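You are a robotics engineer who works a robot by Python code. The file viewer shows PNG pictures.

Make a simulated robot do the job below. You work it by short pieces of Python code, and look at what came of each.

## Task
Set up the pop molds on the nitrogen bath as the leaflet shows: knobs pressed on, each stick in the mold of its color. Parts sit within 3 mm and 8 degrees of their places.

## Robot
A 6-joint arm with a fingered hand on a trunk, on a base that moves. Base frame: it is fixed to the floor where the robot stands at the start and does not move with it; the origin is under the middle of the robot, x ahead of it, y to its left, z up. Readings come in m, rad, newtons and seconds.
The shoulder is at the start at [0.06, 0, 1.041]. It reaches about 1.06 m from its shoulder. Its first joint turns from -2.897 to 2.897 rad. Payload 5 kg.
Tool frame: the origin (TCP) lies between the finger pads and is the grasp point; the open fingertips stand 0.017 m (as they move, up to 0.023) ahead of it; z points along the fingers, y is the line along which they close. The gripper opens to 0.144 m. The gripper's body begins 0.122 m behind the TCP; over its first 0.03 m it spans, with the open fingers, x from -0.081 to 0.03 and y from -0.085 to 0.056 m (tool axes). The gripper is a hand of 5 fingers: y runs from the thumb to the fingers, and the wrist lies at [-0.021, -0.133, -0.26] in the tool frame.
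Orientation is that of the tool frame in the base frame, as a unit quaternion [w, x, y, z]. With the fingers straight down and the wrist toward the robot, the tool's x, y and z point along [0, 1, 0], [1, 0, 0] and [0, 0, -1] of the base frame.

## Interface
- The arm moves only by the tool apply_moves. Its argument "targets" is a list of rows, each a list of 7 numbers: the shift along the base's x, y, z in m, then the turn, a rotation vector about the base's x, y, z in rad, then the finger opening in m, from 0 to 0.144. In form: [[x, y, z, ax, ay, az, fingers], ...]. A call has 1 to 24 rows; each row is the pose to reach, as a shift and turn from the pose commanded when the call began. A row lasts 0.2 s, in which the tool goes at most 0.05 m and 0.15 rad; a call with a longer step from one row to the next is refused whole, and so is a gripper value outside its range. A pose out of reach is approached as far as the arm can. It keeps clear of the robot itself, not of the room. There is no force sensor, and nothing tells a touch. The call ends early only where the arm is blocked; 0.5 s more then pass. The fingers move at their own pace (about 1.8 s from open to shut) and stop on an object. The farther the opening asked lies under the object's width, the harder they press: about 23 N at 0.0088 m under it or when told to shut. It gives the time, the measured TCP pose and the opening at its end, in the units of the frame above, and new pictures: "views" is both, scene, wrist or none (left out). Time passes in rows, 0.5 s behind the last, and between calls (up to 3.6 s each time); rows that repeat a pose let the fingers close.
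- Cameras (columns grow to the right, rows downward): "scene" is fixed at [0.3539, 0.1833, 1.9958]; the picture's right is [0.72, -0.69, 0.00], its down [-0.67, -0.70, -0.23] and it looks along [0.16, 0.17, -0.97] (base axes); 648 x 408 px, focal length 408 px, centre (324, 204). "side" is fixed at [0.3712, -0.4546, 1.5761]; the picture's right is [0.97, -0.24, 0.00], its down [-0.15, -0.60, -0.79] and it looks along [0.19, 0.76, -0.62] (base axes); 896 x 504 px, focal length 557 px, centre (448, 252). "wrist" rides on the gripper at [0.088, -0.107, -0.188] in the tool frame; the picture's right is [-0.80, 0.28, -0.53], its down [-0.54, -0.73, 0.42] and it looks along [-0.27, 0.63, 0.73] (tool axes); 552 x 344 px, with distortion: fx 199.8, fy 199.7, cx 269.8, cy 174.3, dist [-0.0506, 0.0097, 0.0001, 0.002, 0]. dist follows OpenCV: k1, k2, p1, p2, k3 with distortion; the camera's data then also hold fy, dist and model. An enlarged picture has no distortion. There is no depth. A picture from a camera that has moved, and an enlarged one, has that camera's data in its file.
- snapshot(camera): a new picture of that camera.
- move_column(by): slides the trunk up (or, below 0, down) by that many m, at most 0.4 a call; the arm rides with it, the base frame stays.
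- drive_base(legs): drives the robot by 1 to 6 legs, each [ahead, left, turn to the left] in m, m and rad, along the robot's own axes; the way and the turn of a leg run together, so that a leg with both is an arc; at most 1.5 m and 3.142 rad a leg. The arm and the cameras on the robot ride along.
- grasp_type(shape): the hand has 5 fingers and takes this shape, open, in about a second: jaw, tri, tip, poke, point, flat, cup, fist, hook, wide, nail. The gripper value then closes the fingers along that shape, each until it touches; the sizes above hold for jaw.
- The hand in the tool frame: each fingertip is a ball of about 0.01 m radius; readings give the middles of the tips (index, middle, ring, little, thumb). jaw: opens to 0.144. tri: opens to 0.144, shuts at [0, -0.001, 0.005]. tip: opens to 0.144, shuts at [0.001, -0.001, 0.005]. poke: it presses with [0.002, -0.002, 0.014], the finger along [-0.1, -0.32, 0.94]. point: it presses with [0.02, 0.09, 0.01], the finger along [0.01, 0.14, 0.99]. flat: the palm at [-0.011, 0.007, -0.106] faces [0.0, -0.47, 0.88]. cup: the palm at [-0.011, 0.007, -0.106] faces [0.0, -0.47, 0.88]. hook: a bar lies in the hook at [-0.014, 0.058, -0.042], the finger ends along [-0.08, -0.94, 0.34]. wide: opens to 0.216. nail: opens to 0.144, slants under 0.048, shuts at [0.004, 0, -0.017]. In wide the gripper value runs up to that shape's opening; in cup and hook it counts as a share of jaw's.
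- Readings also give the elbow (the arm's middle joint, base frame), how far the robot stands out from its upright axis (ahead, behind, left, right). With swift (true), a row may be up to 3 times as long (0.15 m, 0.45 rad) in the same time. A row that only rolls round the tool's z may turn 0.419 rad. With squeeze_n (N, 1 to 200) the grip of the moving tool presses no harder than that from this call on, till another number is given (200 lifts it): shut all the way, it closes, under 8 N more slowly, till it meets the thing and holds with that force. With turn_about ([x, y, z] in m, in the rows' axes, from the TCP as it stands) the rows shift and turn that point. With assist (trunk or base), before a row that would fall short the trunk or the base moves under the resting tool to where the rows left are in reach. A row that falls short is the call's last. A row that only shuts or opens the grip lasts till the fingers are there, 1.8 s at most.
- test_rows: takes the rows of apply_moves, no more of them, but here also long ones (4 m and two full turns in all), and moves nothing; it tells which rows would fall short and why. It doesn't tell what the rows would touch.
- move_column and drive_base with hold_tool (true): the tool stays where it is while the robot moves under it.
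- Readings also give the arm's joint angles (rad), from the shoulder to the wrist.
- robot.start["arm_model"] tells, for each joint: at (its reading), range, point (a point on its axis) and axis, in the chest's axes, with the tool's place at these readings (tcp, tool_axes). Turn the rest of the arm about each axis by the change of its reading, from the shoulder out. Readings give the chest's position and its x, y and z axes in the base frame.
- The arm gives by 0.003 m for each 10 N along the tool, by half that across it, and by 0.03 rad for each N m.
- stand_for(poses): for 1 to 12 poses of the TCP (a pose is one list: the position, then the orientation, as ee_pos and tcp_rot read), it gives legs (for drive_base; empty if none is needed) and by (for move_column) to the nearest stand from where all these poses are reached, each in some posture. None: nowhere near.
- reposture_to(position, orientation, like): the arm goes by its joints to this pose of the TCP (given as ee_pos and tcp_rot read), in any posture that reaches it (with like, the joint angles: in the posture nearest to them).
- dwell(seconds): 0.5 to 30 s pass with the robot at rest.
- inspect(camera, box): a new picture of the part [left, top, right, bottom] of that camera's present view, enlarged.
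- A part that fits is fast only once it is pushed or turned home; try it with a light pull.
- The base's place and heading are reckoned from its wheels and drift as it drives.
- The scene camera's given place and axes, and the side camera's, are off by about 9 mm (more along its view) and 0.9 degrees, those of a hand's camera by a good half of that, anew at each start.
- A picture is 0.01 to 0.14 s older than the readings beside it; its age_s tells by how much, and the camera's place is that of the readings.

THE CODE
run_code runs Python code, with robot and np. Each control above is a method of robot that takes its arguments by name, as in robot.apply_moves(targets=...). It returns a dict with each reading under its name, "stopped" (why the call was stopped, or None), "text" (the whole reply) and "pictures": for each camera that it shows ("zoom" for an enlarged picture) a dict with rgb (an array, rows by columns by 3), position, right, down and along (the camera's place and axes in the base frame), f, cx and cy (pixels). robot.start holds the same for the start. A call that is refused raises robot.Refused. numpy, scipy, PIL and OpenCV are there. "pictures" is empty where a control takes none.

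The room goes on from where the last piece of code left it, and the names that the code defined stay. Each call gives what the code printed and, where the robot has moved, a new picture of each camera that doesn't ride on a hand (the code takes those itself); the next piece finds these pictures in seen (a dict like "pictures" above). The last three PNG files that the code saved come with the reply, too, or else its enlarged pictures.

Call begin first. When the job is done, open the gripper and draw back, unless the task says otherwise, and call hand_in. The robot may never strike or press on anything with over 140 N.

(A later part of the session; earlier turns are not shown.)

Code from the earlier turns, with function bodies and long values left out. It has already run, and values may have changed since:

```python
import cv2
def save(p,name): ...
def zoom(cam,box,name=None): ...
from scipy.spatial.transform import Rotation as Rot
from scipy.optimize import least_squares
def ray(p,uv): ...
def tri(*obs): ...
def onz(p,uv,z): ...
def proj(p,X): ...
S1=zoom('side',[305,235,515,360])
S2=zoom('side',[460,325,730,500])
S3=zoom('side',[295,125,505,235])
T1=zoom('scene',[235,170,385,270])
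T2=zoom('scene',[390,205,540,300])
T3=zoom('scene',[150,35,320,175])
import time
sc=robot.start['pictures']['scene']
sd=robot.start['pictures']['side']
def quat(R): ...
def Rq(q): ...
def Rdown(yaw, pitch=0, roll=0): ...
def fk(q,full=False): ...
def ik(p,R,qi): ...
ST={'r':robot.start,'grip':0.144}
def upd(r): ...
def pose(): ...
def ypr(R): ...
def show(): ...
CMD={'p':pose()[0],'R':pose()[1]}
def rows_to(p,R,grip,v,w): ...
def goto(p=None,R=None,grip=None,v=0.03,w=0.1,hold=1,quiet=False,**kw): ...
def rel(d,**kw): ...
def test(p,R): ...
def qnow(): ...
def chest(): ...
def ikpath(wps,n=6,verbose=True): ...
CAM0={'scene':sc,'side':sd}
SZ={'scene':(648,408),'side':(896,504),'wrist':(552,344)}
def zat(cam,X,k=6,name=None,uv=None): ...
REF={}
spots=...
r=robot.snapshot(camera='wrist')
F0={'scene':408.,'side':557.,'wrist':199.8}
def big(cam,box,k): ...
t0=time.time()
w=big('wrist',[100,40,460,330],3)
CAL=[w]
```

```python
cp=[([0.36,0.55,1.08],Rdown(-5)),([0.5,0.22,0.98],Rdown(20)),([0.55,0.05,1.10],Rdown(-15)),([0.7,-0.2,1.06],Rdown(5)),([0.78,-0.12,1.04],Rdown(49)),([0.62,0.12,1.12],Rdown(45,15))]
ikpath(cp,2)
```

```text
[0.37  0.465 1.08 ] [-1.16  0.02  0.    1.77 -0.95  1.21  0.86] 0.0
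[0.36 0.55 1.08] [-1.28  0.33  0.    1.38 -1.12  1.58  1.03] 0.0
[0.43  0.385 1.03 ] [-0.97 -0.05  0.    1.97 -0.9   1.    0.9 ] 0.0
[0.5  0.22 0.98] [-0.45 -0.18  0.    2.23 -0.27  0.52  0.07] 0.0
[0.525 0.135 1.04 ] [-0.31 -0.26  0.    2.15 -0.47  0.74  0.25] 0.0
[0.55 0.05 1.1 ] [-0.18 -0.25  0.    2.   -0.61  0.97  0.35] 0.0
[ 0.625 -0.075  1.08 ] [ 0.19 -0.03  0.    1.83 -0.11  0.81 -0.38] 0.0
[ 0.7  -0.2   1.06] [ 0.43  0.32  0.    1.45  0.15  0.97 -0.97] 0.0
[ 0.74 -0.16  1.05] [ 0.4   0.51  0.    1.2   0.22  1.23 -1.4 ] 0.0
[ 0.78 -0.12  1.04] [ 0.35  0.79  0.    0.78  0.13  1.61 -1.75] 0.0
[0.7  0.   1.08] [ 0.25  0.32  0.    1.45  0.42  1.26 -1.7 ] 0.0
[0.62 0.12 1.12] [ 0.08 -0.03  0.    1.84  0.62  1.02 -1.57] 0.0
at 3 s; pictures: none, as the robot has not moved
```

```python
HV=[]
def handviews():
    p,R=pose();X=p+R@np.array([0,-0.01,-0.08])
    o={}
    for c,k in (('scene',3),('side',3)):
        z=zat(c,X,k);z['tp'],z['tR']=p,R;o[c]=z
    return o
HV.append(handviews())
for p,R in cp:
    goto(p,R,hold=2)
    CAL.append(big('wrist',[40,20,420,330],3));HV.append(handviews())
def mont(ims,cols,h=400,name='a.png'):
    ims=[i['rgb'] if isinstance(i,dict) else i for i in ims]
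    ims=[cv2.resize(i,(int(i.shape[1]*h/i.shape[0]),h),interpolation=cv2.INTER_AREA if i.shape[0]>h else cv2.INTER_CUBIC) for i in ims]
    w=max(i.shape[1] for i in ims);rows=int(np.ceil(len(ims)/cols));o=np.zeros((rows*h,cols*w,3),np.uint8)
    for k,i in enumerate(ims): o[k//cols*h:k//cols*h+h,k%cols*w:k%cols*w+i.shape[1]]=i
    save(o,name)
mont(CAL[1:],3)
```

```text
t 5.1 p [0.3597 0.5493 1.0808] ypr [-5.35 -0.02 -0.32] w 0.1438 q [-1.27  0.33  0.    1.38 -1.12  1.59  1.02] chest [0.0002 0.0013 1.0413]
t 8.2 p [0.5015 0.2196 0.9805] ypr [19.79 -0.03  0.16] w 0.1438 q [-0.44 -0.18  0.    2.23 -0.26  0.52  0.06] chest [-0.0007  0.0015  1.0406]
t 10.5 p [0.5509 0.049  1.098 ] ypr [-15.11  -0.09  -0.07] w 0.1438 q [-0.18 -0.25  0.    2.   -0.61  0.96  0.34] chest [-0.0006  0.0011  1.0406]
t 13.9 p [ 0.7028 -0.2016  1.0609] ypr [ 4.94 -0.08  0.08] w 0.1438 q [ 0.43  0.32  0.    1.44  0.16  0.97 -0.97] chest [ 0.0011 -0.0009  1.0404]
t 16.0 p [ 0.7804 -0.1219  1.0398] ypr [48.67  0.13 -0.3 ] w 0.1438 q [ 0.35  0.78  0.    0.8   0.13  1.6  -1.75] chest [ 0.0016 -0.0009  1.0404]
t 19.2 p [0.6217 0.1173 1.1198] ypr [ 44.97 -15.02  -0.24] w 0.1438 q [ 0.08 -0.03  0.    1.83  0.63  1.02 -1.58] chest [0.001  0.0002 1.041 ]
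at 19 s; pictures: scene, side, a.png
```

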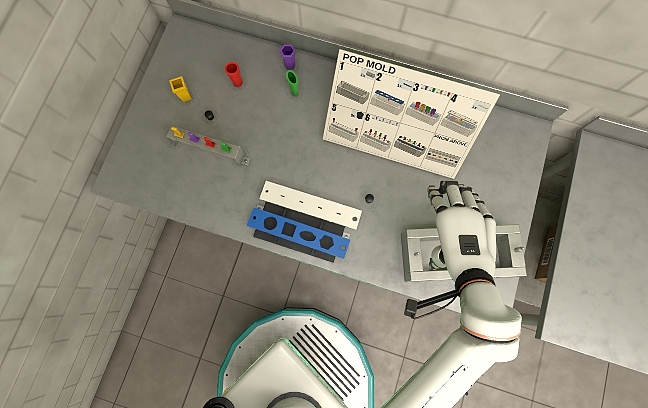

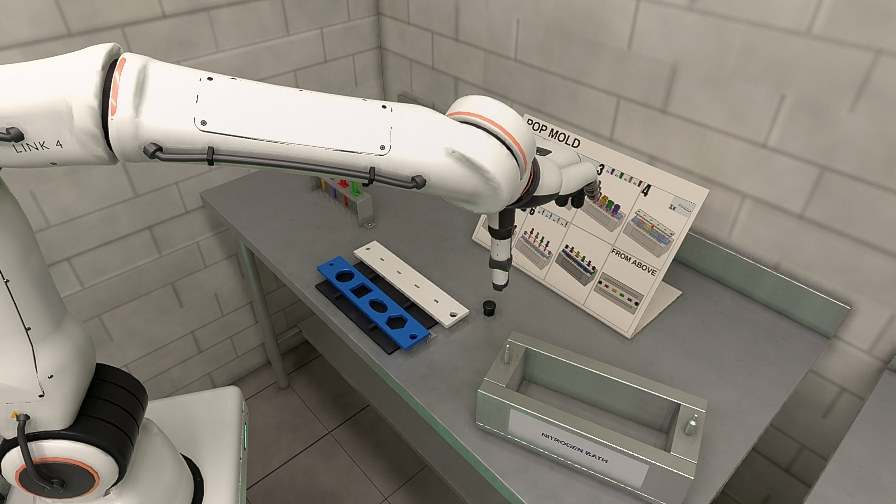

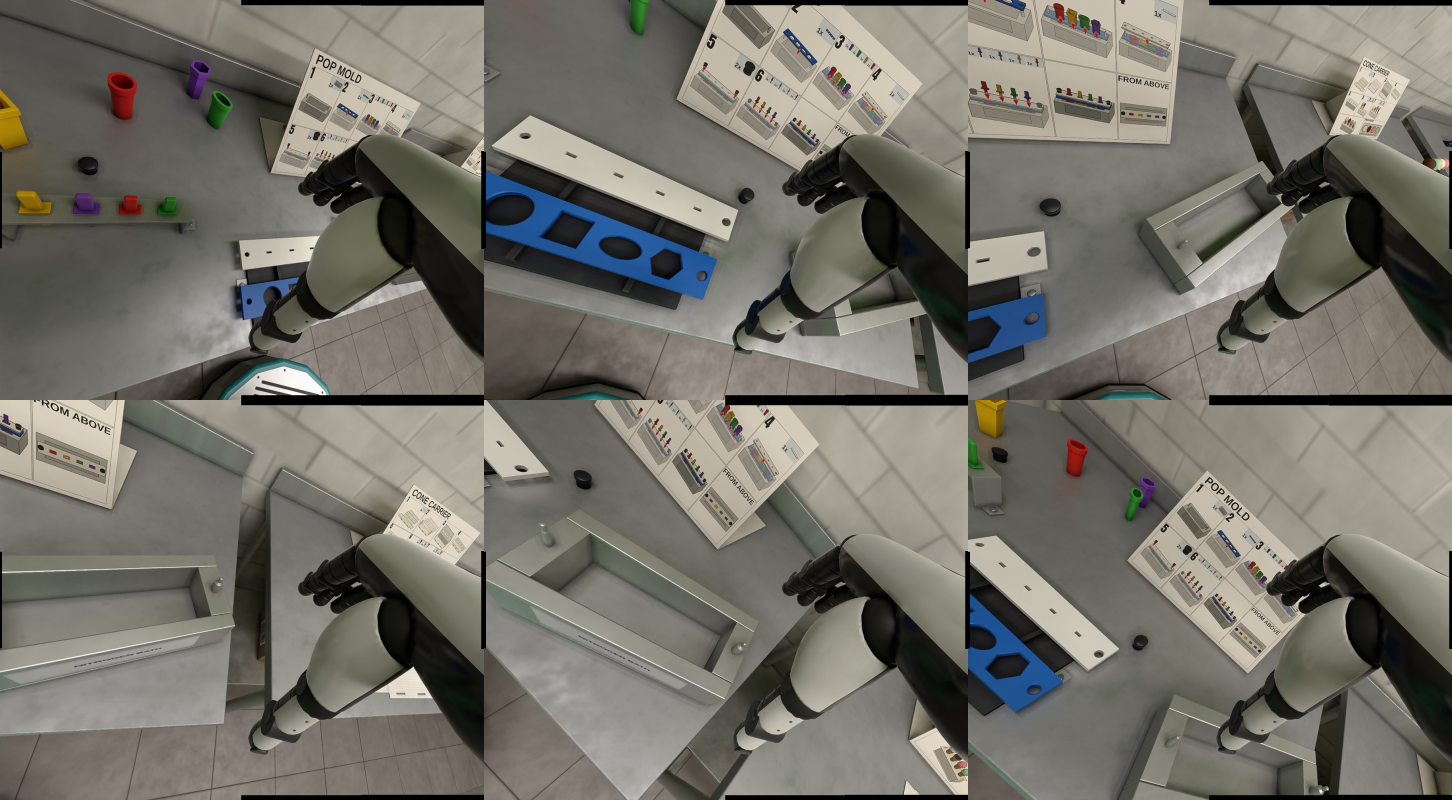

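```python
LS=big('scene',[315,40,510,185],4)
goto([0.38,0.38,1.08],Rdown(28),hold=2)
LD=big('side',[465,105,720,345],3)
# leaflet corners in the start pictures
cs=[tri((sd,a),(sc,b))[0] for a,b in [((526,114),(339,49)),((710,190),(501,95)),((631,338),(455,180)),((473,238),(323,140))]]
print(np.array(cs))
O=cs[0];ex=(cs[1]-cs[0]+cs[2]-cs[3]);ex/=np.linalg.norm(ex);ey=(cs[3]-cs[0]+cs[2]-cs[1]);ey-=ex*(ex@ey);ey/=np.linalg.norm(ey)
def projs(p,X):
    v=np.asarray(X)-np.array(p['position']);z=v@p['along']
    return np.stack([p['cx']+p['f']*(v@p['right'])/z,p['cy']+p['f']*(v@p['down'])/z],-1)
def rect(p,O,ex,ey,x0,x1,y0,y1,res):
    xs=np.arange(x0,x1,res);ys=np.arange(y0,y1,res);X=O+xs[None,:,None]*ex+ys[:,None,None]*ey
    uv=(projs(p,X)-0.5).astype(np.float32)
    return cv2.remap(p['rgb'],uv[...,0],uv[...,1],cv2.INTER_CUBIC)
views=[LD,LS]+CAL
res=0.0006
RC=[rect(p,O,ex,ey,-0.03,0.48,-0.03,0.31,res) for p in views]
mont(RC,3,280)
```

```text
t 22.7 p [0.3811 0.379  1.0805] ypr [27.99  0.08 -0.31] w 0.1438 q [-0.95 -0.23  0.    2.03 -0.64  0.92  0.42] chest [-0.0013  0.0013  1.0398]
[[0.8178 0.614  1.0614]
 [1.0192 0.2394 1.0623]
 [0.8879 0.1667 0.7981]
 [0.6852 0.5388 0.8018]]
at 23 s; pictures: scene, side, a.png
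```

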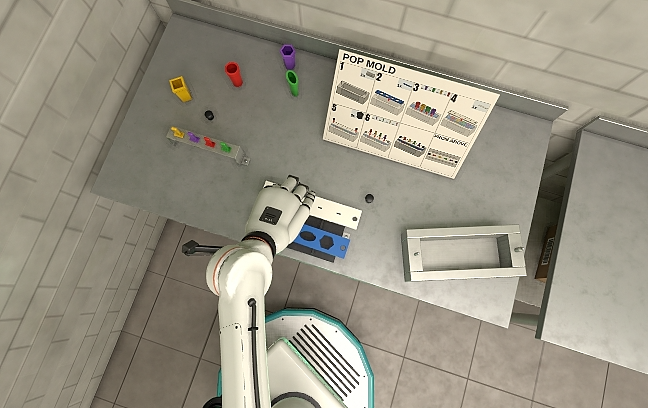

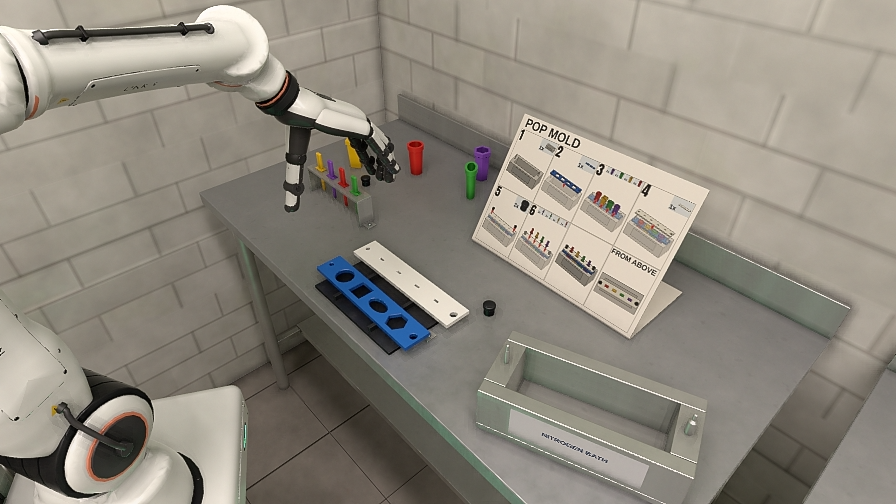

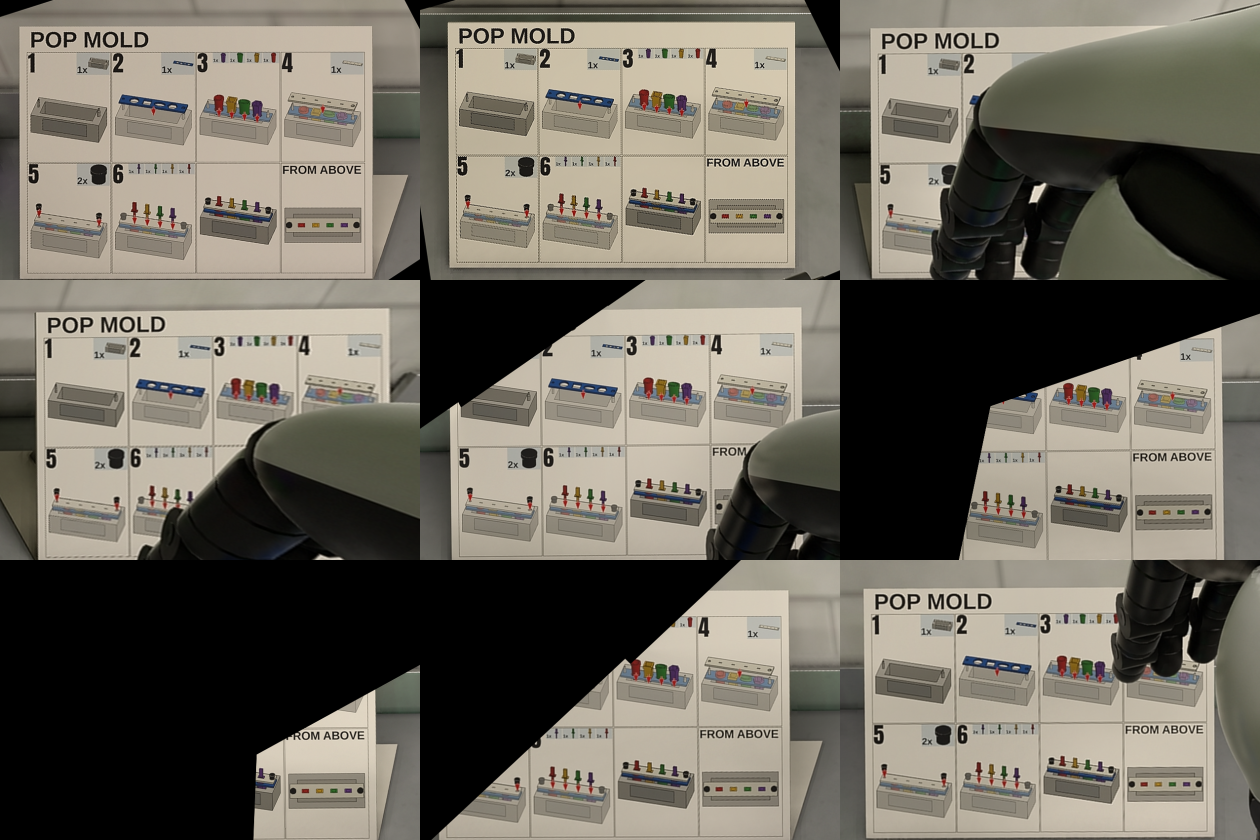

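```python
def gray(i): return cv2.GaussianBlur(cv2.cvtColor(i,cv2.COLOR_RGB2GRAY),(0,0),1.2)
G=[gray(i) for i in RC]
sift=cv2.SIFT_create();k0,d0=sift.detectAndCompute(G[0],None)
msk=np.zeros_like(G[0]);msk[75:535,65:725]=255
FP=cv2.goodFeaturesToTrack(G[0],70,0.03,30,mask=msk,blockSize=15)[:,0].round().astype(int)
def subpix(c):
    y,x=np.unravel_index(c.argmax(),c.shape)
    if y in(0,c.shape[0]-1) or x in(0,c.shape[1]-1): return None,0
    dx=0.5*(c[y,x-1]-c[y,x+1])/(c[y,x-1]-2*c[y,x]+c[y,x+1]);dy=0.5*(c[y-1,x]-c[y+1,x])/(c[y-1,x]-2*c[y,x]+c[y+1,x])
    return np.array([x+dx,y+dy]),c[y,x]
def leafmatch(p):
    g=gray(rect(p,O,ex,ey,-0.03,0.48,-0.03,0.31,res))
    k,d=sift.detectAndCompute(g,None);m=[a for a,b in cv2.BFMatcher().knnMatch(d0,d,k=2) if a.distance<0.75*b.distance]
    m=[a for a in m if np.hypot(*(np.array(k0[a.queryIdx].pt)-k[a.trainIdx].pt))<70]
    Hm,inl=cv2.findHomography(np.float32([k0[a.queryIdx].pt for a in m]),np.float32([k[a.trainIdx].pt for a in m]),cv2.RANSAC,2.0)
    gw=cv2.warpPerspective(g,Hm,g.shape[::-1],flags=cv2.INTER_CUBIC|cv2.WARP_INVERSE_MAP);out={}
    for j,(x,y) in enumerate(FP):
        s,c=subpix(cv2.matchTemplate(gw[y-21:y+22,x-21:x+22],G[0][y-17:y+18,x-17:x+18],cv2.TM_CCOEFF_NORMED))
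        if c>0.93:
            q=cv2.perspectiveTransform(np.float32([[s-4+[x,y]]]),Hm)[0,0]
            out[j]=projs(p,O+ex*(q[0]*res-0.03)+ey*(q[1]*res-0.03))
    return out
LM=[leafmatch(p) for p in views];print([len(m) for m in LM])
CC={'scene':np.zeros(6),'side':np.zeros(6),'wrist':np.zeros(6)}
def corr(p,c=None,extra=None):
    c=CC[p['cam']] if c is None else c
    A=np.array([p['right'],p['down'],p['along']]).T
    u,_,vt=np.linalg.svd(A);A=u@vt
    pos=np.array(p['position'])+A@c[:3];A=A@Rot.from_rotvec(c[3:6]).as_matrix()
    if extra is not None:
        Re=Rot.from_rotvec(extra[3:]).as_matrix();pos=p['tp']+Re@(pos-p['tp'])+extra[:3];A=Re@A
    o=dict(p);o.update(position=pos,right=A[:,0],down=A[:,1],along=A[:,2]);return o
LP=np.array([O+ex*(x*res-0.03)+ey*(y*res-0.03) for x,y in FP])
def ba_res(x,det=False):
    cc={'scene':x[0:6],'side':x[6:12],'wrist':x[12:18]};ex_=x[18:18+6*len(CAL)].reshape(-1,6);P=x[18+6*len(CAL):].reshape(-1,3);o=[]
    for i,(p,m) in enumerate(zip(views,LM)):
        pc=corr(p,cc[p['cam']],ex_[i-2] if i>=2 else None);js=list(m)
        o.append(((projs(pc,P[js])-np.array([m[j] for j in js]))/0.3).ravel())
    if det: return o
    o+=[x[:18]/np.tile([.01,.01,.01,.015,.015,.015],3),(ex_/[.0004,.0004,.0004,.001,.001,.001]).ravel(),(P-LP).ravel()/0.1]
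    return np.concatenate(o)
s=least_squares(ba_res,np.r_[np.zeros(18+6*len(CAL)),LP.ravel()],loss='soft_l1',x_scale=0.001)
print(s.x[:18].reshape(3,6));print(s.x[18:18+6*len(CAL)].reshape(-1,6));print([round(0.3*np.std(o),2) for o in ba_res(s.x,True)])
XB=s.x
```

```text
[70, 70, 19, 53, 52, 31, 8, 34, 63]
[[ 0.0017  0.0009 -0.0051 -0.0157 -0.0071  0.0032]
 [-0.0068 -0.0002  0.0088 -0.0028  0.0036  0.0019]
 [ 0.0018 -0.0022 -0.0112 -0.0105 -0.005   0.0038]]
[[ 0.0002  0.0002 -0.001  -0.      0.0026  0.0004]
 [-0.0001 -0.0004  0.0005 -0.0005 -0.0012 -0.0014]
 [-0.0003  0.0007  0.0001  0.003   0.0002  0.0008]
 [ 0.0002 -0.0001  0.      0.0001 -0.0004 -0.0006]
 [-0.0001  0.0001 -0.0003 -0.0008  0.0001  0.0003]
 [ 0.0002 -0.0003  0.0002 -0.0002 -0.0001 -0.0002]
 [-0.     -0.0001 -0.     -0.0004 -0.0002  0.    ]]
[np.float64(0.02), np.float64(0.03), np.float64(0.07), np.float64(0.05), np.float64(0.03), np.float64(0.04), np.float64(0.07), np.float64(0.04), np.float64(0.04)]
at 23 s; pictures: none, as the robot has not moved
```

```python
CC['scene'],CC['side'],CC['wrist']=XB[0:6].copy(),XB[6:12].copy(),XB[12:18].copy()
EXT=XB[18:18+6*len(CAL)].reshape(-1,6).copy()
for k_,p in REF.items(): pass
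for p in (S1,S2,S3): p['cam']='side'
for p in (T1,T2,T3): p['cam']='scene'
sc['cam']='scene';sd['cam']='side'
def ctri(*obs): return tri(*[(corr(p),np.array(uv)+0.5) for p,uv in obs])
for n,a,ua,b,ub in [('blue small',S1,(132,118),T1,(97,195)),('blue big',S1,(461,407),T1,(458,317)),
 ('blue c1',S1,(72,129),T1,(66,226)),('blue c2',S1,(165,83),T1,(94,152)),('blue c3',S1,(528,393),T1,(488,284)),('blue c4',S1,(429,456),T1,(463,361)),
 ('white small',S1,(278,55),T1,(148,86)),('white big',S1,(623,320),T1,(508,199)),
 ('w c1',S1,(220,67),T1,(118,117)),('w c2',S1,(306,22),T1,(145,44)),('w c3',S1,(687,305),T1,(536,166)),('w c4',S1,(596,364),T1,(513,242)),
 ('knob1',S1,(768,278),T1,(567,113)),
 ('pinL top',S2,(196,58),T2,(125,206)),('pinR top',S2,(739,258),T2,(575,187)),
 ('bath c',S2,(211,17),T2,(75,105)),('bath c',S2,(772,217),T2,(556,84)),('bath c',S2,(732,441),T2,(588,303)),('bath c',S2,(112,188),T2,(94,325)),
 ('yellow',S3,(255,72),T3,(155,141)),('red',S3,(514,99),T3,(316,96)),('purple',S3,(800,122),T3,(477,45)),('green',S3,(752,193),T3,(490,122)),('knob2',S3,(301,241),T3,(248,232)),
 ('sy',S3,(99,137),T3,(144,271)),('sp',S3,(148,168),T3,(191,286)),('sr',S3,(198,201),T3,(239,300)),('sg',S3,(250,235),T3,(287,316)),('screw',S3,(319,439),T3,(355,367))]:
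    print(n,*ctri((a,ua),(b,ub)))
save(REF['blueL','side'],'a.png');save(REF['blueR','side'],'b.png');save(REF['whiteR','side'],'c.png')
```

```text
blue small [0.3524 0.4857 0.826 ] [0.0001, 0.0001]
blue big [0.4774 0.2432 0.8268] [0.0001, 0.0001]
blue c1 [0.3215 0.4843 0.826 ] [0.0, 0.0]
blue c2 [0.3719 0.5107 0.8261] [0.0001, 0.0001]
blue c3 [0.5089 0.2452 0.8257] [0.0002, 0.0002]
blue c4 [0.4582 0.2188 0.8261] [0.0, 0.0]
white small [0.4331 0.5199 0.8261] [0.0001, 0.0001]
white big [0.5621 0.2786 0.8269] [0.0002, 0.0002]
w c1 [0.4018 0.5181 0.8254] [0.0001, 0.0001]
w c2 [0.4524 0.5448 0.8267] [0.0004, 0.0004]
w c3 [0.5939 0.2818 0.8259] [0.0, 0.0]
w c4 [0.5428 0.2541 0.8269] [0.0001, 0.0001]
knob1 [0.6385 0.2943 0.8215] [0.0003, 0.0003]
pinL top [0.5978 0.0908 0.9331] [0.0006, 0.0006]
pinR top [ 0.8024 -0.0904  0.934 ] [0.0001, 0.0001]
bath c [0.6314 0.1534 0.8917] [0.0005, 0.0005]
bath c [ 0.8613 -0.0499  0.893 ] [0.0003, 0.0003]
bath c [ 0.7699 -0.1528  0.8938] [0.0001, 0.0001]
bath c [0.5401 0.0502 0.893 ] [0.0, 0.0]
yellow [0.46   0.9404 0.8813] [0.0005, 0.0005]
red [0.6119 0.8619 0.8829] [0.0007, 0.0007]
purple [0.773  0.7878 0.8839] [0.0002, 0.0002]
green [0.7218 0.7137 0.883 ] [0.0004, 0.0004]
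knob2 [0.469  0.8291 0.8212] [0.0003, 0.0003]
sy [0.3596 0.8188 0.9122] [0.0001, 0.0001]
sp [0.3833 0.7744 0.9126] [0.0005, 0.0005]
sr [0.4073 0.7307 0.9123] [0.0001, 0.0001]
sg [0.4303 0.6851 0.9134] [0.0004, 0.0004]
screw [0.4522 0.6425 0.8042] [0.0004, 0.0004]
at 23 s; pictures: a.png, b.png, c.png
```

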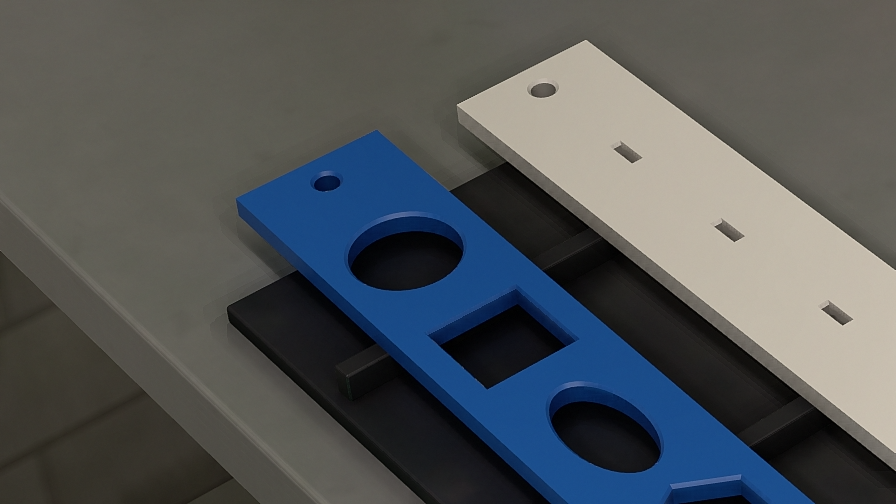

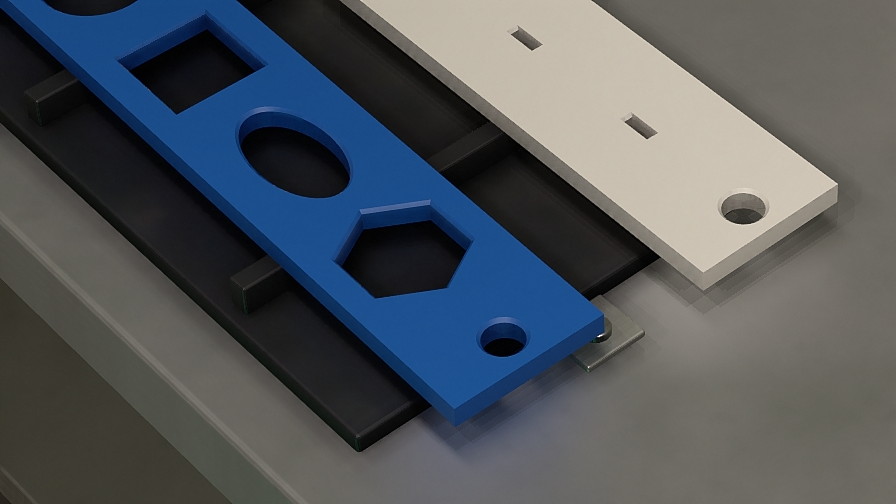

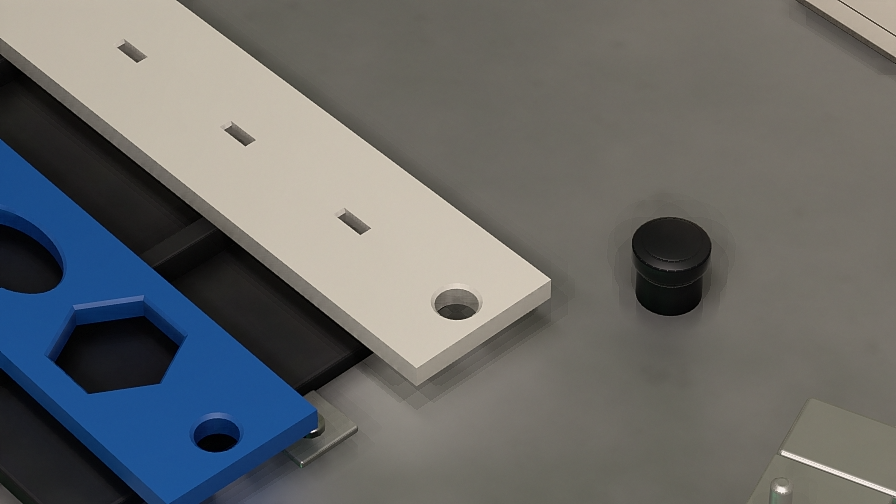

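```python
def draw(p,curves,col=(255,0,255),extra=None,im=None,th=1):
    pc=corr(p,extra=extra);im=p['rgb'].copy() if im is None else im
    for c in curves:
        c=np.atleast_2d(c);uv=((projs(pc,c)-0.5)*16).round().astype(np.int32)
        if len(uv)==1: cv2.circle(im,tuple(int(a) for a in uv[0]),24,col,-1,cv2.LINE_AA,4)
        else: cv2.polylines(im,[uv],False,col,th,cv2.LINE_AA,4)
    return im
def ball(p,X,r):
    pc=corr(p);d=X-pc['position'];d/=np.linalg.norm(d);a=np.cross(d,pc['down']);a/=np.linalg.norm(a);b=np.cross(d,a);t=np.linspace(0,2*np.pi,40)
    return X+r*(np.cos(t)[:,None]*a+np.sin(t)[:,None]*b)
def tips():
    p,R=pose();return p+np.array(ST['r']['fingertips'])@R.T
def wcam():
    r=robot.snapshot(camera='wrist')['pictures']['wrist'];r['cam']='wrist';return r
WC=None
def look(cam,X,k=6):
    X=np.array(X,float)
    if cam=='wrist':
        global WC
        p,R=pose()
        if WC is None:
            w=wcam();WC=(R.T@(w['position']-p),R.T@np.array([w['right'],w['down'],w['along']]).T)
        A=R@WC[1];w=corr({'cam':'wrist','position':p+R@WC[0],'right':A[:,0],'down':A[:,1],'along':A[:,2],'f':1,'cx':0,'cy':0})
        xy=projs(w,X);r2=xy@xy;uv=np.array([269.8,174.3])+199.8*xy*(1-0.0506*r2+0.0097*r2*r2)
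    else: uv=projs(corr(CAM0[cam]),X)
    z=zat(cam,None,k,uv=uv);z['tp'],z['tR']=pose();return z
def shape(s):
    upd(robot.grasp_type(shape=s));print(s,ST['r']['gripper_width'],ST['r']['fingertips'])
def grip(g,n=1,**kw):
    ST['grip']=g;r=upd(robot.apply_moves(targets=[[0,0,0,0,0,0,float(g)]]*n,**kw));print('w',r['gripper_width'],r['fingertips']);return r
def tipviews(k=(6,5,2.5),off=(0,0,0)):
    p,R=pose();o=[]
    for c,kk in zip(('side','scene','wrist'),k):
        z=look(c,p+R@np.array(off),kk);o.append(draw(z,[ball(z,t,0.01) for t in tips()]+[p]))
    return o
goto([0.5,0.27,0.95],Rdown(28),hold=2)
shape('tri');grip(0.057,3)
for i,n in zip(tipviews((4,4,2.5)),'abc'): save(i,n+'.png')
```

```text
t 25.4 p [0.4997 0.2696 0.9497] ypr [27.99  0.14 -0.22] w 0.1438 q [-0.52 -0.07  0.    2.21 -0.16  0.42 -0.03] chest [-0.001   0.0012  1.0398]
tri 0.1422 [[0.0123, 0.081, 0.0048], [-0.0137, 0.0819, 0.0054], [-0.0358, -0.0115, -0.0718], [-0.0521, -0.0129, -0.0804], [0.0001, -0.0834, 0.0035]]
w 0.0555 [[0.0125, 0.0389, 0.0062], [-0.0126, 0.0381, 0.0049], [-0.036, -0.0103, -0.0793], [-0.0515, -0.0119, -0.0881], [-0.0006, -0.0401, 0.0051]]
at 29 s; pictures: scene, side, a.png, b.png, c.png
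```

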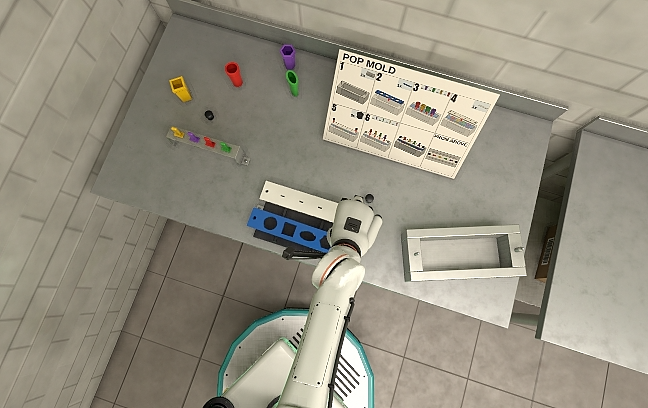

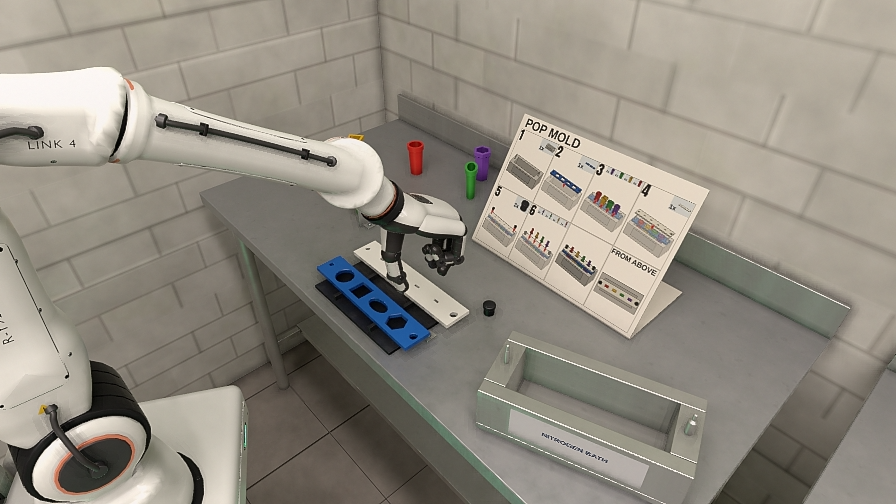

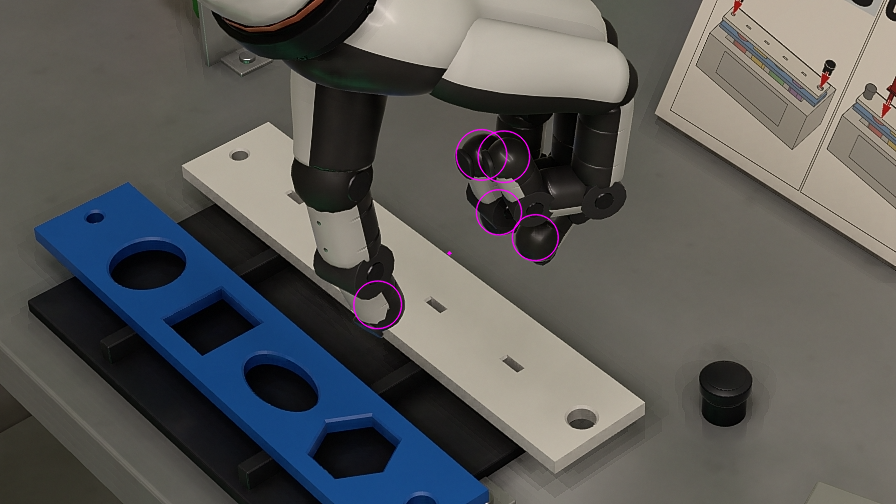

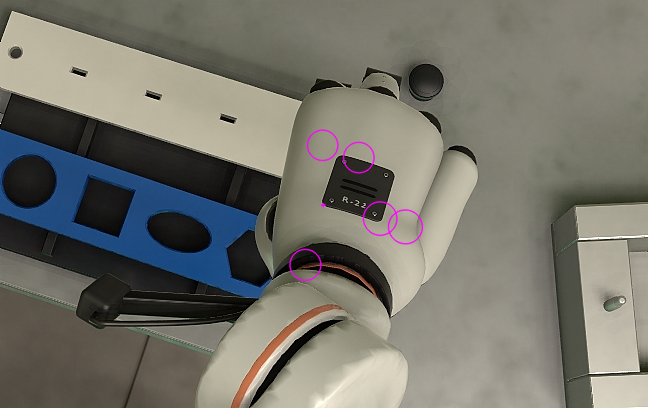

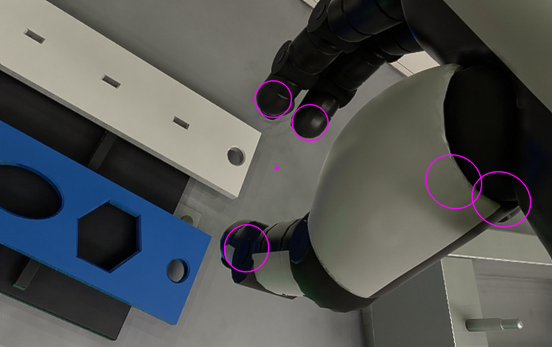

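```python
from scipy.ndimage import map_coordinates
def ringE(a,b,z,cx=0,cy=0,n=48): t=np.arange(n)*2*np.pi/n;return np.c_[cx+a*np.cos(t),cy+b*np.sin(t),np.full(n,z)]
def ringR(a,b,z,cx=0,cy=0): return np.array([[cx+a,cy+b,z],[cx-a,cy+b,z],[cx-a,cy-b,z],[cx+a,cy-b,z]])
def cls(name):
    def f(c):
        c=c.astype(np.float32);h=cv2.cvtColor(np.clip(c/255,0,1),cv2.COLOR_RGB2HSV);H,S,Vv=h[...,0],h[...,1],h[...,2]
        if name=='blue': return (H>195)&(H<235)&(S>0.5)&(Vv>0.15)
        if name=='red': return ((H>340)|(H<15))&(S>0.55)&(Vv>0.13)
        if name=='yellow': return (H>30)&(H<60)&(S>0.62)&(Vv>0.13)
        if name=='green': return (H>90)&(H<150)&(S>0.55)&(Vv>0.08)
        if name=='purple': return (H>250)&(H<300)&(S>0.4)&(Vv>0.1)
        if name=='black': return Vv<0.2
    return f
def inpoly(poly,pts,m=0.):
    poly=poly.astype(np.float32);return np.array([cv2.pointPolygonTest(poly,(float(x),float(y)),True)>m for x,y in pts],bool)
def flat(M): return np.concatenate(M['solids']+[r for h in M.get('holes',[]) for r in h])
def sil(M,pc,Tf,step=4):
    # returns i,j,t, outward normal
    V=Tf(flat(M));uv=projs(pc,V);o=0;hulls=[];S=[]
    for s in M['solids']:
        idx=cv2.convexHull(uv[o:o+len(s)].astype(np.float32),returnPoints=False)[:,0]+o;hulls.append(idx);o+=len(s)
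    def samp(idx,sign):
        a=idx;b=np.roll(idx,-1);d=uv[b]-uv[a];L=np.linalg.norm(d,axis=1)+1e-9;cum=np.r_[0,np.cumsum(L)];s=np.arange(step/2,cum[-1],step)
        e=np.clip(np.searchsorted(cum,s)-1,0,len(a)-1);t=(s-cum[e])/L[e];n=np.c_[d[e,1],-d[e,0]]/L[e,None];P=uv[a[e]]+d[e]*t[:,None]
        n*=np.sign(((P-uv[idx].mean(0))*n).sum(1))[:,None]*sign
        return a[e],b[e],t,n,P
    for k,idx in enumerate(hulls):
        if k in M.get('skip',()): continue
        a,b,t,n,P=samp(idx,1);ok=np.ones(len(a),bool)
        for k2,i2 in enumerate(hulls):
            if k2!=k: ok&=~inpoly(uv[i2],P,-1.0)
        S.append((a[ok],b[ok],t[ok],n[ok],P[ok]))
    for h in M.get('holes',[]):
        rs=[]
        for r in h: rs.append(np.arange(o,o+len(r)));o+=len(r)
        for k,idx in enumerate(rs):
            a,b,t,n,P=samp(idx,-1);ok=np.ones(len(a),bool)
            for k2,i2 in enumerate(rs):
                if k2!=k: ok&=inpoly(uv[i2],P,0.0)
            S.append((a[ok],b[ok],t[ok],n[ok],P[ok]))
    return [np.concatenate([s[k] for s in S]) for k in range(5)]
def measure(p,P,n,rng,color,gmin=6):
    s=np.arange(-rng-3,rng+3.01,0.5);X=P[:,None,:]+s[None,:,None]*n[:,None,:]-0.5;H,W=p['rgb'].shape[:2]
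    ok=(X[...,0].min(1)>1)&(X[...,0].max(1)<W-2)&(X[...,1].min(1)>1)&(X[...,1].max(1)<H-2)
    if not len(P): return P,ok
    tn=np.c_[-n[:,1],n[:,0]][:,None,:]
    pr=sum(cv2.remap(p['rgb'],(X+k*tn)[...,0].astype(np.float32),(X+k*tn)[...,1].astype(np.float32),cv2.INTER_LINEAR).astype(np.float32) for k in(-1,0,1))/3
    g=np.zeros(pr.shape[:2]);g[:,2:-2]=np.linalg.norm(pr[:,4:]-pr[:,:-4],axis=2);d=np.zeros(len(P))
    m=cls(color)(pr) if color else None
    for k in np.where(ok)[0]:
        if color:
            c=[i for i in np.where(m[k,:-1]&~m[k,1:])[0] if 5<=i<len(s)-6 and m[k,i-4:i].all() and not m[k,i+1:i+6].any()]
            if not c: ok[k]=False;continue
            i=min(c,key=lambda i:abs(s[i]));i=i-2+np.argmax(g[k,i-2:i+4])
        else:
            w=g[k]*np.exp(-0.5*(s/(rng*0.8))**2);w[:6]=0;w[-6:]=0;i=np.argmax(w)
            if g[k,i]<gmin or i<3: ok[k]=False;continue
        ww=np.maximum(g[k,i-3:i+4]-0.4*g[k,i],0);d[k]=(ww*s[i-3:i+4]).sum()/max(ww.sum(),1e-6)
    return P+n*d[:,None],ok
def Tpose(x):
    R=Rot.from_euler('ZYX',x[3:6],degrees=True).as_matrix();return lambda V:V@R.T+x[:3]
def fit(model,x0,sig,pics,color,rngs=(12,6,3,3),step=4,out=True,keep=None,extras=None):
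    # x=[x,y,z,yaw,pitch,roll,shape...]; sig: prior sigmas (0 = fixed)
    x0=np.array(x0,float);sig=np.array(sig,float);fr=sig>0;x=x0.copy();pcs=[corr(p,extra=(extras[i] if extras else p.get('extra'))) for i,p in enumerate(pics)]
    for rng in rngs:
        D=[]
        for p,pc in zip(pics,pcs):
            M=model(x[6:]);a,b,t,n,P=sil(M,pc,Tpose(x),step);Q,ok=measure(p,P,n,rng,color)
            if keep: Vl=flat(M);ok&=keep(Vl[a]+(Vl[b]-Vl[a])*t[:,None])
            D.append((a[ok],b[ok],t[ok],n[ok],Q[ok]))
        def rs(y,det=False):
            xx=x0.copy();xx[fr]+=y*sig[fr];V=Tpose(xx)(flat(model(xx[6:])));o=[]
            for pc,(a,b,t,n,Q) in zip(pcs,D):
                uv=projs(pc,V);o.append(((uv[a]+(uv[b]-uv[a])*t[:,None]-Q)*n).sum(1))
            return o if det else np.concatenate(o+[y*0.5])
        s=least_squares(rs,(x-x0)[fr]/sig[fr],loss='cauchy',f_scale=max(0.6,rng/5));x=x0.copy();x[fr]+=s.x*sig[fr]
    o=rs(s.x,True)
    if out: print('fit',x.round(4),[(len(r),round(float(np.median(abs(r))),2) if len(r) else 0) for r in o])
    global LASTD;LASTD=D
    return x
def overlay(p,model,x,col=(255,0,255),im=None,step=4):
    pc=corr(p,extra=p.get('extra'));a,b,t,n,P=sil(model(x[6:]),pc,Tpose(np.array(x,float)),step);im=p['rgb'].copy() if im is None else im
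    for u,v in P: cv2.circle(im,(int((u-.5)*16),int((v-.5)*16)),12,col,-1,cv2.LINE_AA,4)
    return im
def blueM(s):
    L,W,T,h,r1,r2,pit,rr,sq,oa,ob,hx=s;c=0.001
    def hole(f): return [f(c,0),f(0,-c),f(0,-T)]
    H=[hole(lambda e,z:ringE(r1+e,r1+e,z,-h)),hole(lambda e,z:ringE(r2+e,r2+e,z,h)),hole(lambda e,z:ringE(rr+e,rr+e,z,-1.5*pit)),hole(lambda e,z:ringR(sq+e,sq+e,z,-.5*pit)),hole(lambda e,z:ringE(oa+e,ob+e,z,.5*pit)),hole(lambda e,z:ringE(hx+e*1.15,hx+e*1.15,z,1.5*pit,n=6))]
    return {'solids':[np.r_[ringR(L/2,W/2,0),ringR(L/2,W/2,-T)]],'holes':H}
xb=fit(blueM,[0.415,0.3645,0.826,-62.7,0,0,0.299,0.057,0.008,0.1365,0.005,0.0075,0.057,0.019,0.018,0.023,0.014,0.021],[.003]*3+[1,1,1]+[.002]*12,[REF[n,c] for n in('blueL','blueR','whiteR') for c in('side','scene')],'blue',rngs=(14,10,6,3,3))
save(overlay(REF['blueR','side'],blueM,xb),'a.png');save(overlay(REF['blueL','scene'],blueM,xb),'b.png')
```

```text
fit [  0.4149   0.3651   0.8262 -62.8227  -0.1379   0.0693   0.2995   0.0578   0.0084   0.1369   0.0049   0.0072   0.058    0.0199   0.0179   0.0244   0.0138
   0.0217] [(505, 0.11), (493, 0.35), (590, 0.09), (503, 0.34), (329, 0.11), (303, 0.32)]
at 29 s; pictures: a.png, b.png
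```

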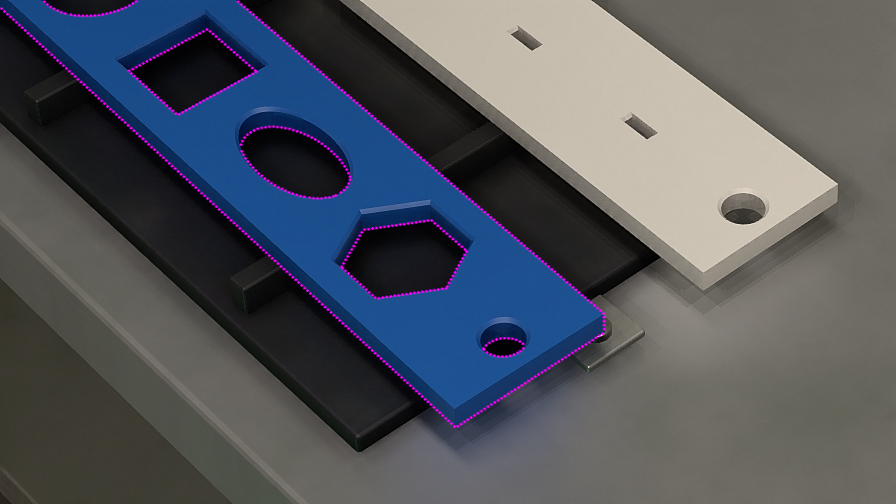

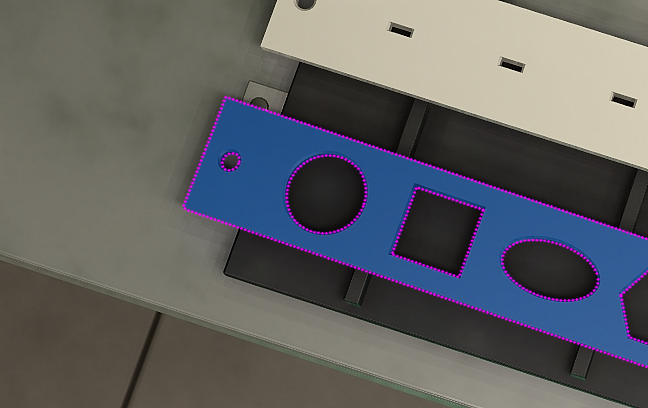

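```python
BS=xb[6:].copy();XBLUE=xb.copy()
for i,p in enumerate(CAL): p['extra']=EXT[i]
for i in (0,2,6):
    x=fit(blueM,xb,[.003]*3+[1,1,1]+[0]*12,[CAL[i]],'blue',out=False);print(i,(x-xb)[:6])
def pinM(s):
    r,h1,h2,rt,h3=s
    return {'solids':[np.r_[ringE(r,r,0),ringE(r,r,h1),ringE(rt,rt,h2)],np.r_[ringE(rt,rt,h2-0.001),ringE(rt,rt,h3-0.0012),ringE(rt-0.0012,rt-0.0012,h3)]]}
def crop(p,X,hw,up=1):
    pc=corr(p,extra=p.get('extra'));u,v=projs(pc,np.array(X));l,t=int(max(0,u-hw)),int(max(0,v-hw));o=dict(p)
    im=p['rgb'][t:t+2*hw,l:l+2*hw];o['rgb']=cv2.resize(im,None,fx=up,fy=up,interpolation=cv2.INTER_CUBIC) if up!=1 else im.copy();o['cx']=(p['cx']-l)*up;o['cy']=(p['cy']-t)*up;o['f']=p['f']*up;return o
pl=[REF['pinL','side'],REF['pinL','scene'],CAL[5],CAL[0],CAL[6]];pr=[REF['pinR','side'],REF['pinR','scene'],CAL[5],CAL[4]]
xl=fit(pinM,[0.5978,0.0908,0.893,0,0,0,0.0042,0.024,0.028,0.003,0.041],[.002]*3+[0,0,0]+[.001,.002,.002,.0005,.002],pl[:3],None,rngs=(5,3,3),step=2)
xr=fit(pinM,[0.8024,-0.0904,0.893,0,0,0,0.0068,0.024,0.028,0.003,0.041],[.002]*3+[0,0,0]+[.001,.002,.002,.0005,.002],pr[:3],None,rngs=(5,3,3),step=2)
mont([overlay(crop(p,x[:3]+[0,0,0.02],80 if p['cam']=='side' else 50,2 if p['cam']=='side' else 3),pinM,x,step=10) for x,ps in((xl,pl[:4]),(xr,pr)) for p in ps],4,300)
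```

```text
0 [-0.0003 -0.0006  0.0008  0.1354  0.2074  0.285 ]
2 [ 0.0002 -0.0002  0.0001  0.0604  0.1346  0.6814]
6 [ 0.     -0.     -0.0001 -0.0459 -0.211   0.5976]
fit [0.598  0.0916 0.8932 0.     0.     0.     0.004  0.0241 0.028  0.0029 0.0396] [(135, 0.2), (42, 0.48), (77, 0.51)]
fit [ 0.8029 -0.0899  0.8936  0.      0.      0.      0.0064  0.0244  0.028   0.003   0.0396] [(169, 0.18), (76, 0.33), (55, 0.46)]
at 29 s; pictures: a.png
```

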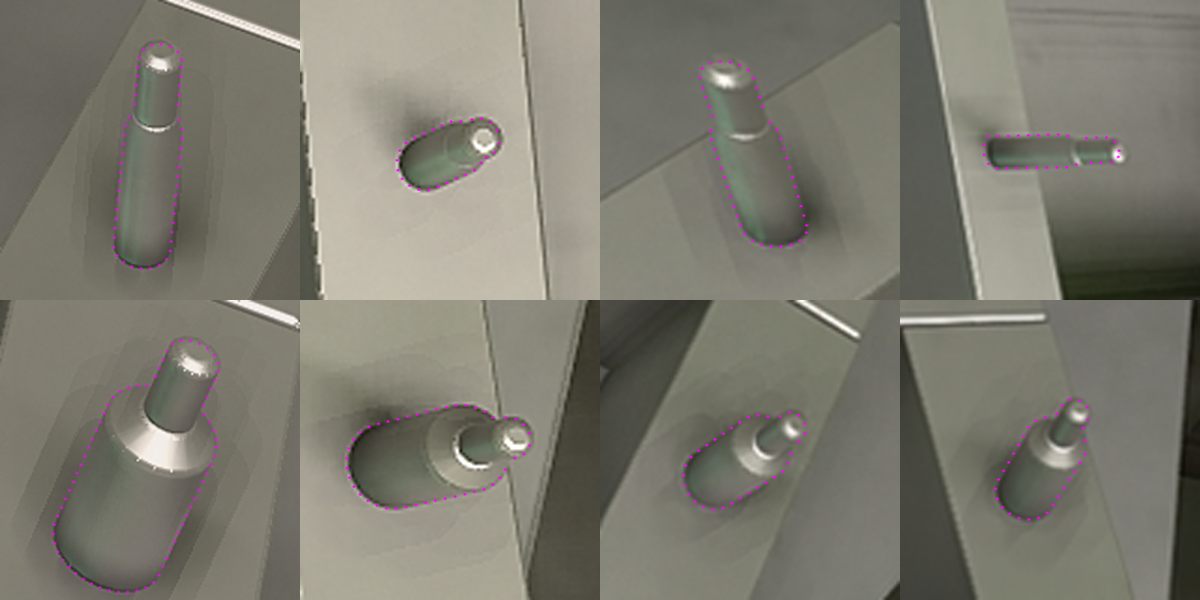

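```python
PL=np.array([0.598,0.0916,0.8934]);PR=np.array([0.8029,-0.0899,0.8934]);BC=(PL+PR)/2;BYAW=np.degrees(np.arctan2(*(PR-PL)[1::-1]));print(BC,BYAW)
def servo(p,R,n=1,gain=0.8,**kw):
    p=np.array(p,float)
    for i in range(n):
        pm,Rm=pose();dp=(p-pm)*gain;dr=Rot.from_matrix(R@Rm.T).as_rotvec()*gain
        goto(CMD['p']+dp,Rot.from_rotvec(dr).as_matrix()@CMD['R'],quiet=i<n-1,hold=2,**kw)
Rb=Rdown(XBLUE[3]+90);pb=XBLUE[:3]+Rb@np.array([0,0,0])
goto(pb+[0,0,0.10],Rb,grip=0.068)
goto(pb+[0,0,0.03],Rb,v=0.02,hold=3)
print(ST['r']['fingertips'],tips())
for i,n in zip(tipviews((6,4,3)),'abc'): save(i,n+'.png')
```

```text
[0.7005 0.0009 0.8934] -41.53445690045797
t 30.0 p [0.4152 0.3644 0.9263] ypr [27.33  0.04 -0.16] w 0.0671 q [-0.86 -0.05  0.    2.25 -0.73  0.46  0.76] chest [-0.0012  0.0014  1.0398]
t 32.3 p [0.4154 0.3642 0.8556] ypr [27.23  0.22  0.14] w 0.0672 q [-0.85  0.08  0.    2.31 -1.09  0.3   1.23] chest [-0.0011  0.0015  1.0398]
[[0.0135, 0.0436, 0.0062], [-0.0128, 0.0434, 0.0042], [-0.036, -0.0103, -0.0793], [-0.0515, -0.0119, -0.0881], [-0.0003, -0.0451, 0.0046]] [[0.448  0.3962 0.8493]
 [0.4598 0.3727 0.8512]
 [0.4231 0.3274 0.9349]
 [0.4288 0.3129 0.9436]
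 [0.3754 0.3433 0.8512]]
at 32 s; pictures: scene, side, a.png, b.png, c.png
```

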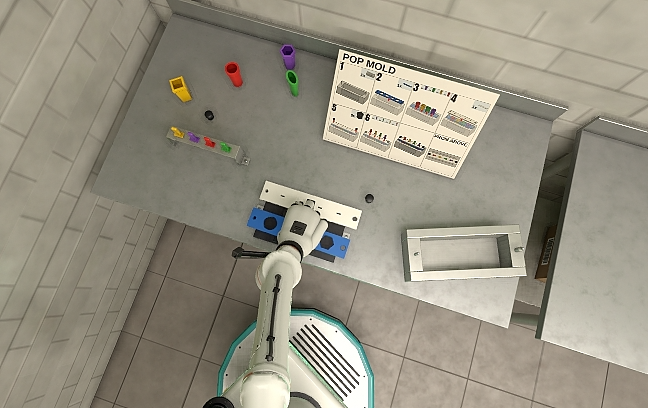

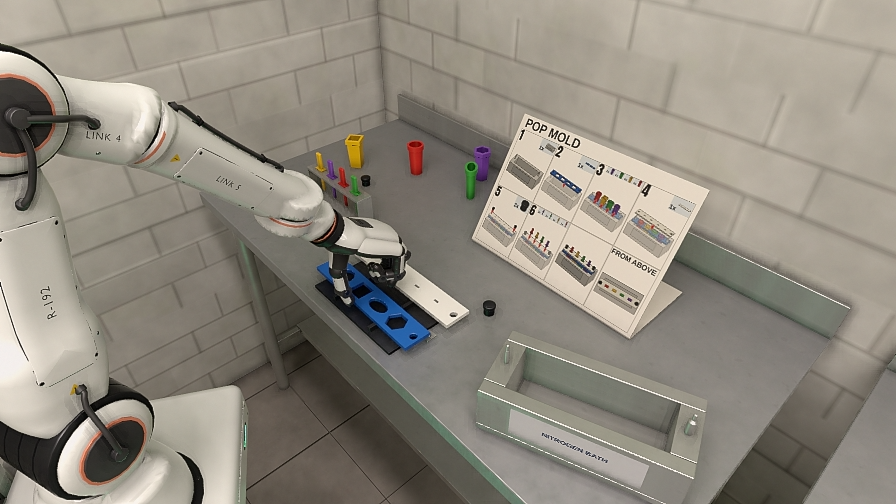

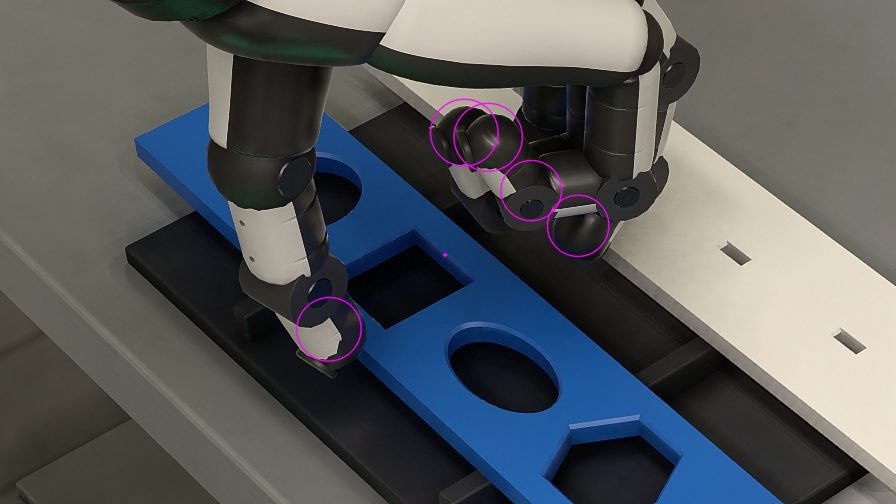

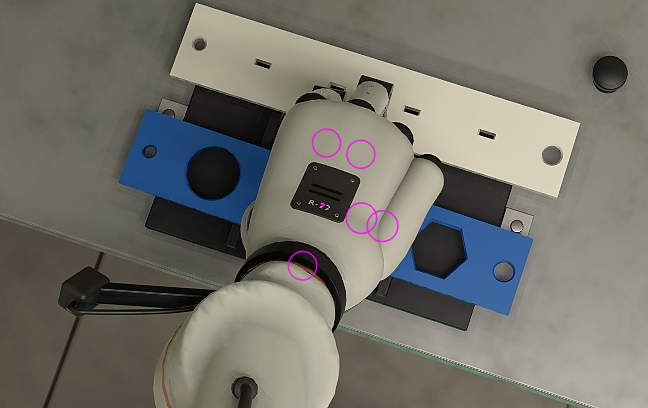

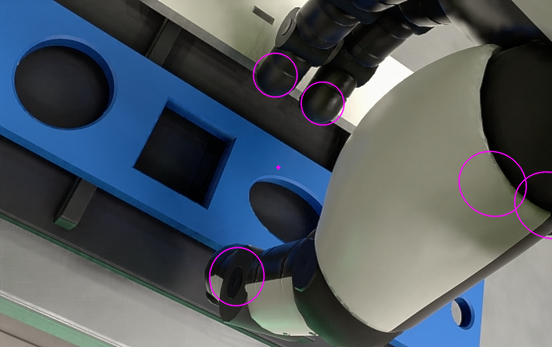

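```python
grip(0.0635,2)
goto([pb[0],pb[1],0.838],Rb,v=0.008,hold=2)
goto([pb[0],pb[1],0.8282],Rb,v=0.004,hold=3)
print(ST['r']['fingertips'],(tips()-pb)@Rb)
v=tipviews((6,4,3));save(v[0],'a.png');save(v[2],'b.png')
```

```text
w 0.0639 [[0.0132, 0.0421, 0.0059], [-0.0123, 0.0418, 0.0055], [-0.036, -0.0103, -0.0793], [-0.0511, -0.0123, -0.0884], [-0.0006, -0.0429, 0.0053]]
t 33.9 p [0.4155 0.3627 0.8389] ypr [27.33  0.22  0.14] w 0.0629 q [-0.85  0.12  0.    2.32 -1.25  0.28  1.41] chest [-0.0011  0.0015  1.0398]
t 35.2 p [0.4148 0.3638 0.8308] ypr [27.33 -0.16 -0.04] w 0.0625 q [-0.85  0.14  0.    2.33 -1.37  0.27  1.54] chest [-0.0013  0.0014  1.0398]
[[0.0132, 0.0421, 0.0059], [-0.0118, 0.0413, 0.0058], [-0.036, -0.0103, -0.0793], [-0.0511, -0.0123, -0.0884], [-0.0006, -0.0429, 0.0053]] [[ 0.0122  0.0414  0.0012]
 [-0.0128  0.0407  0.0011]
 [-0.0371 -0.0111 -0.0839]
 [-0.0522 -0.0131 -0.093 ]
 [-0.0018 -0.0435  0.0009]]
at 35 s; pictures: scene, side, a.png, b.png
```

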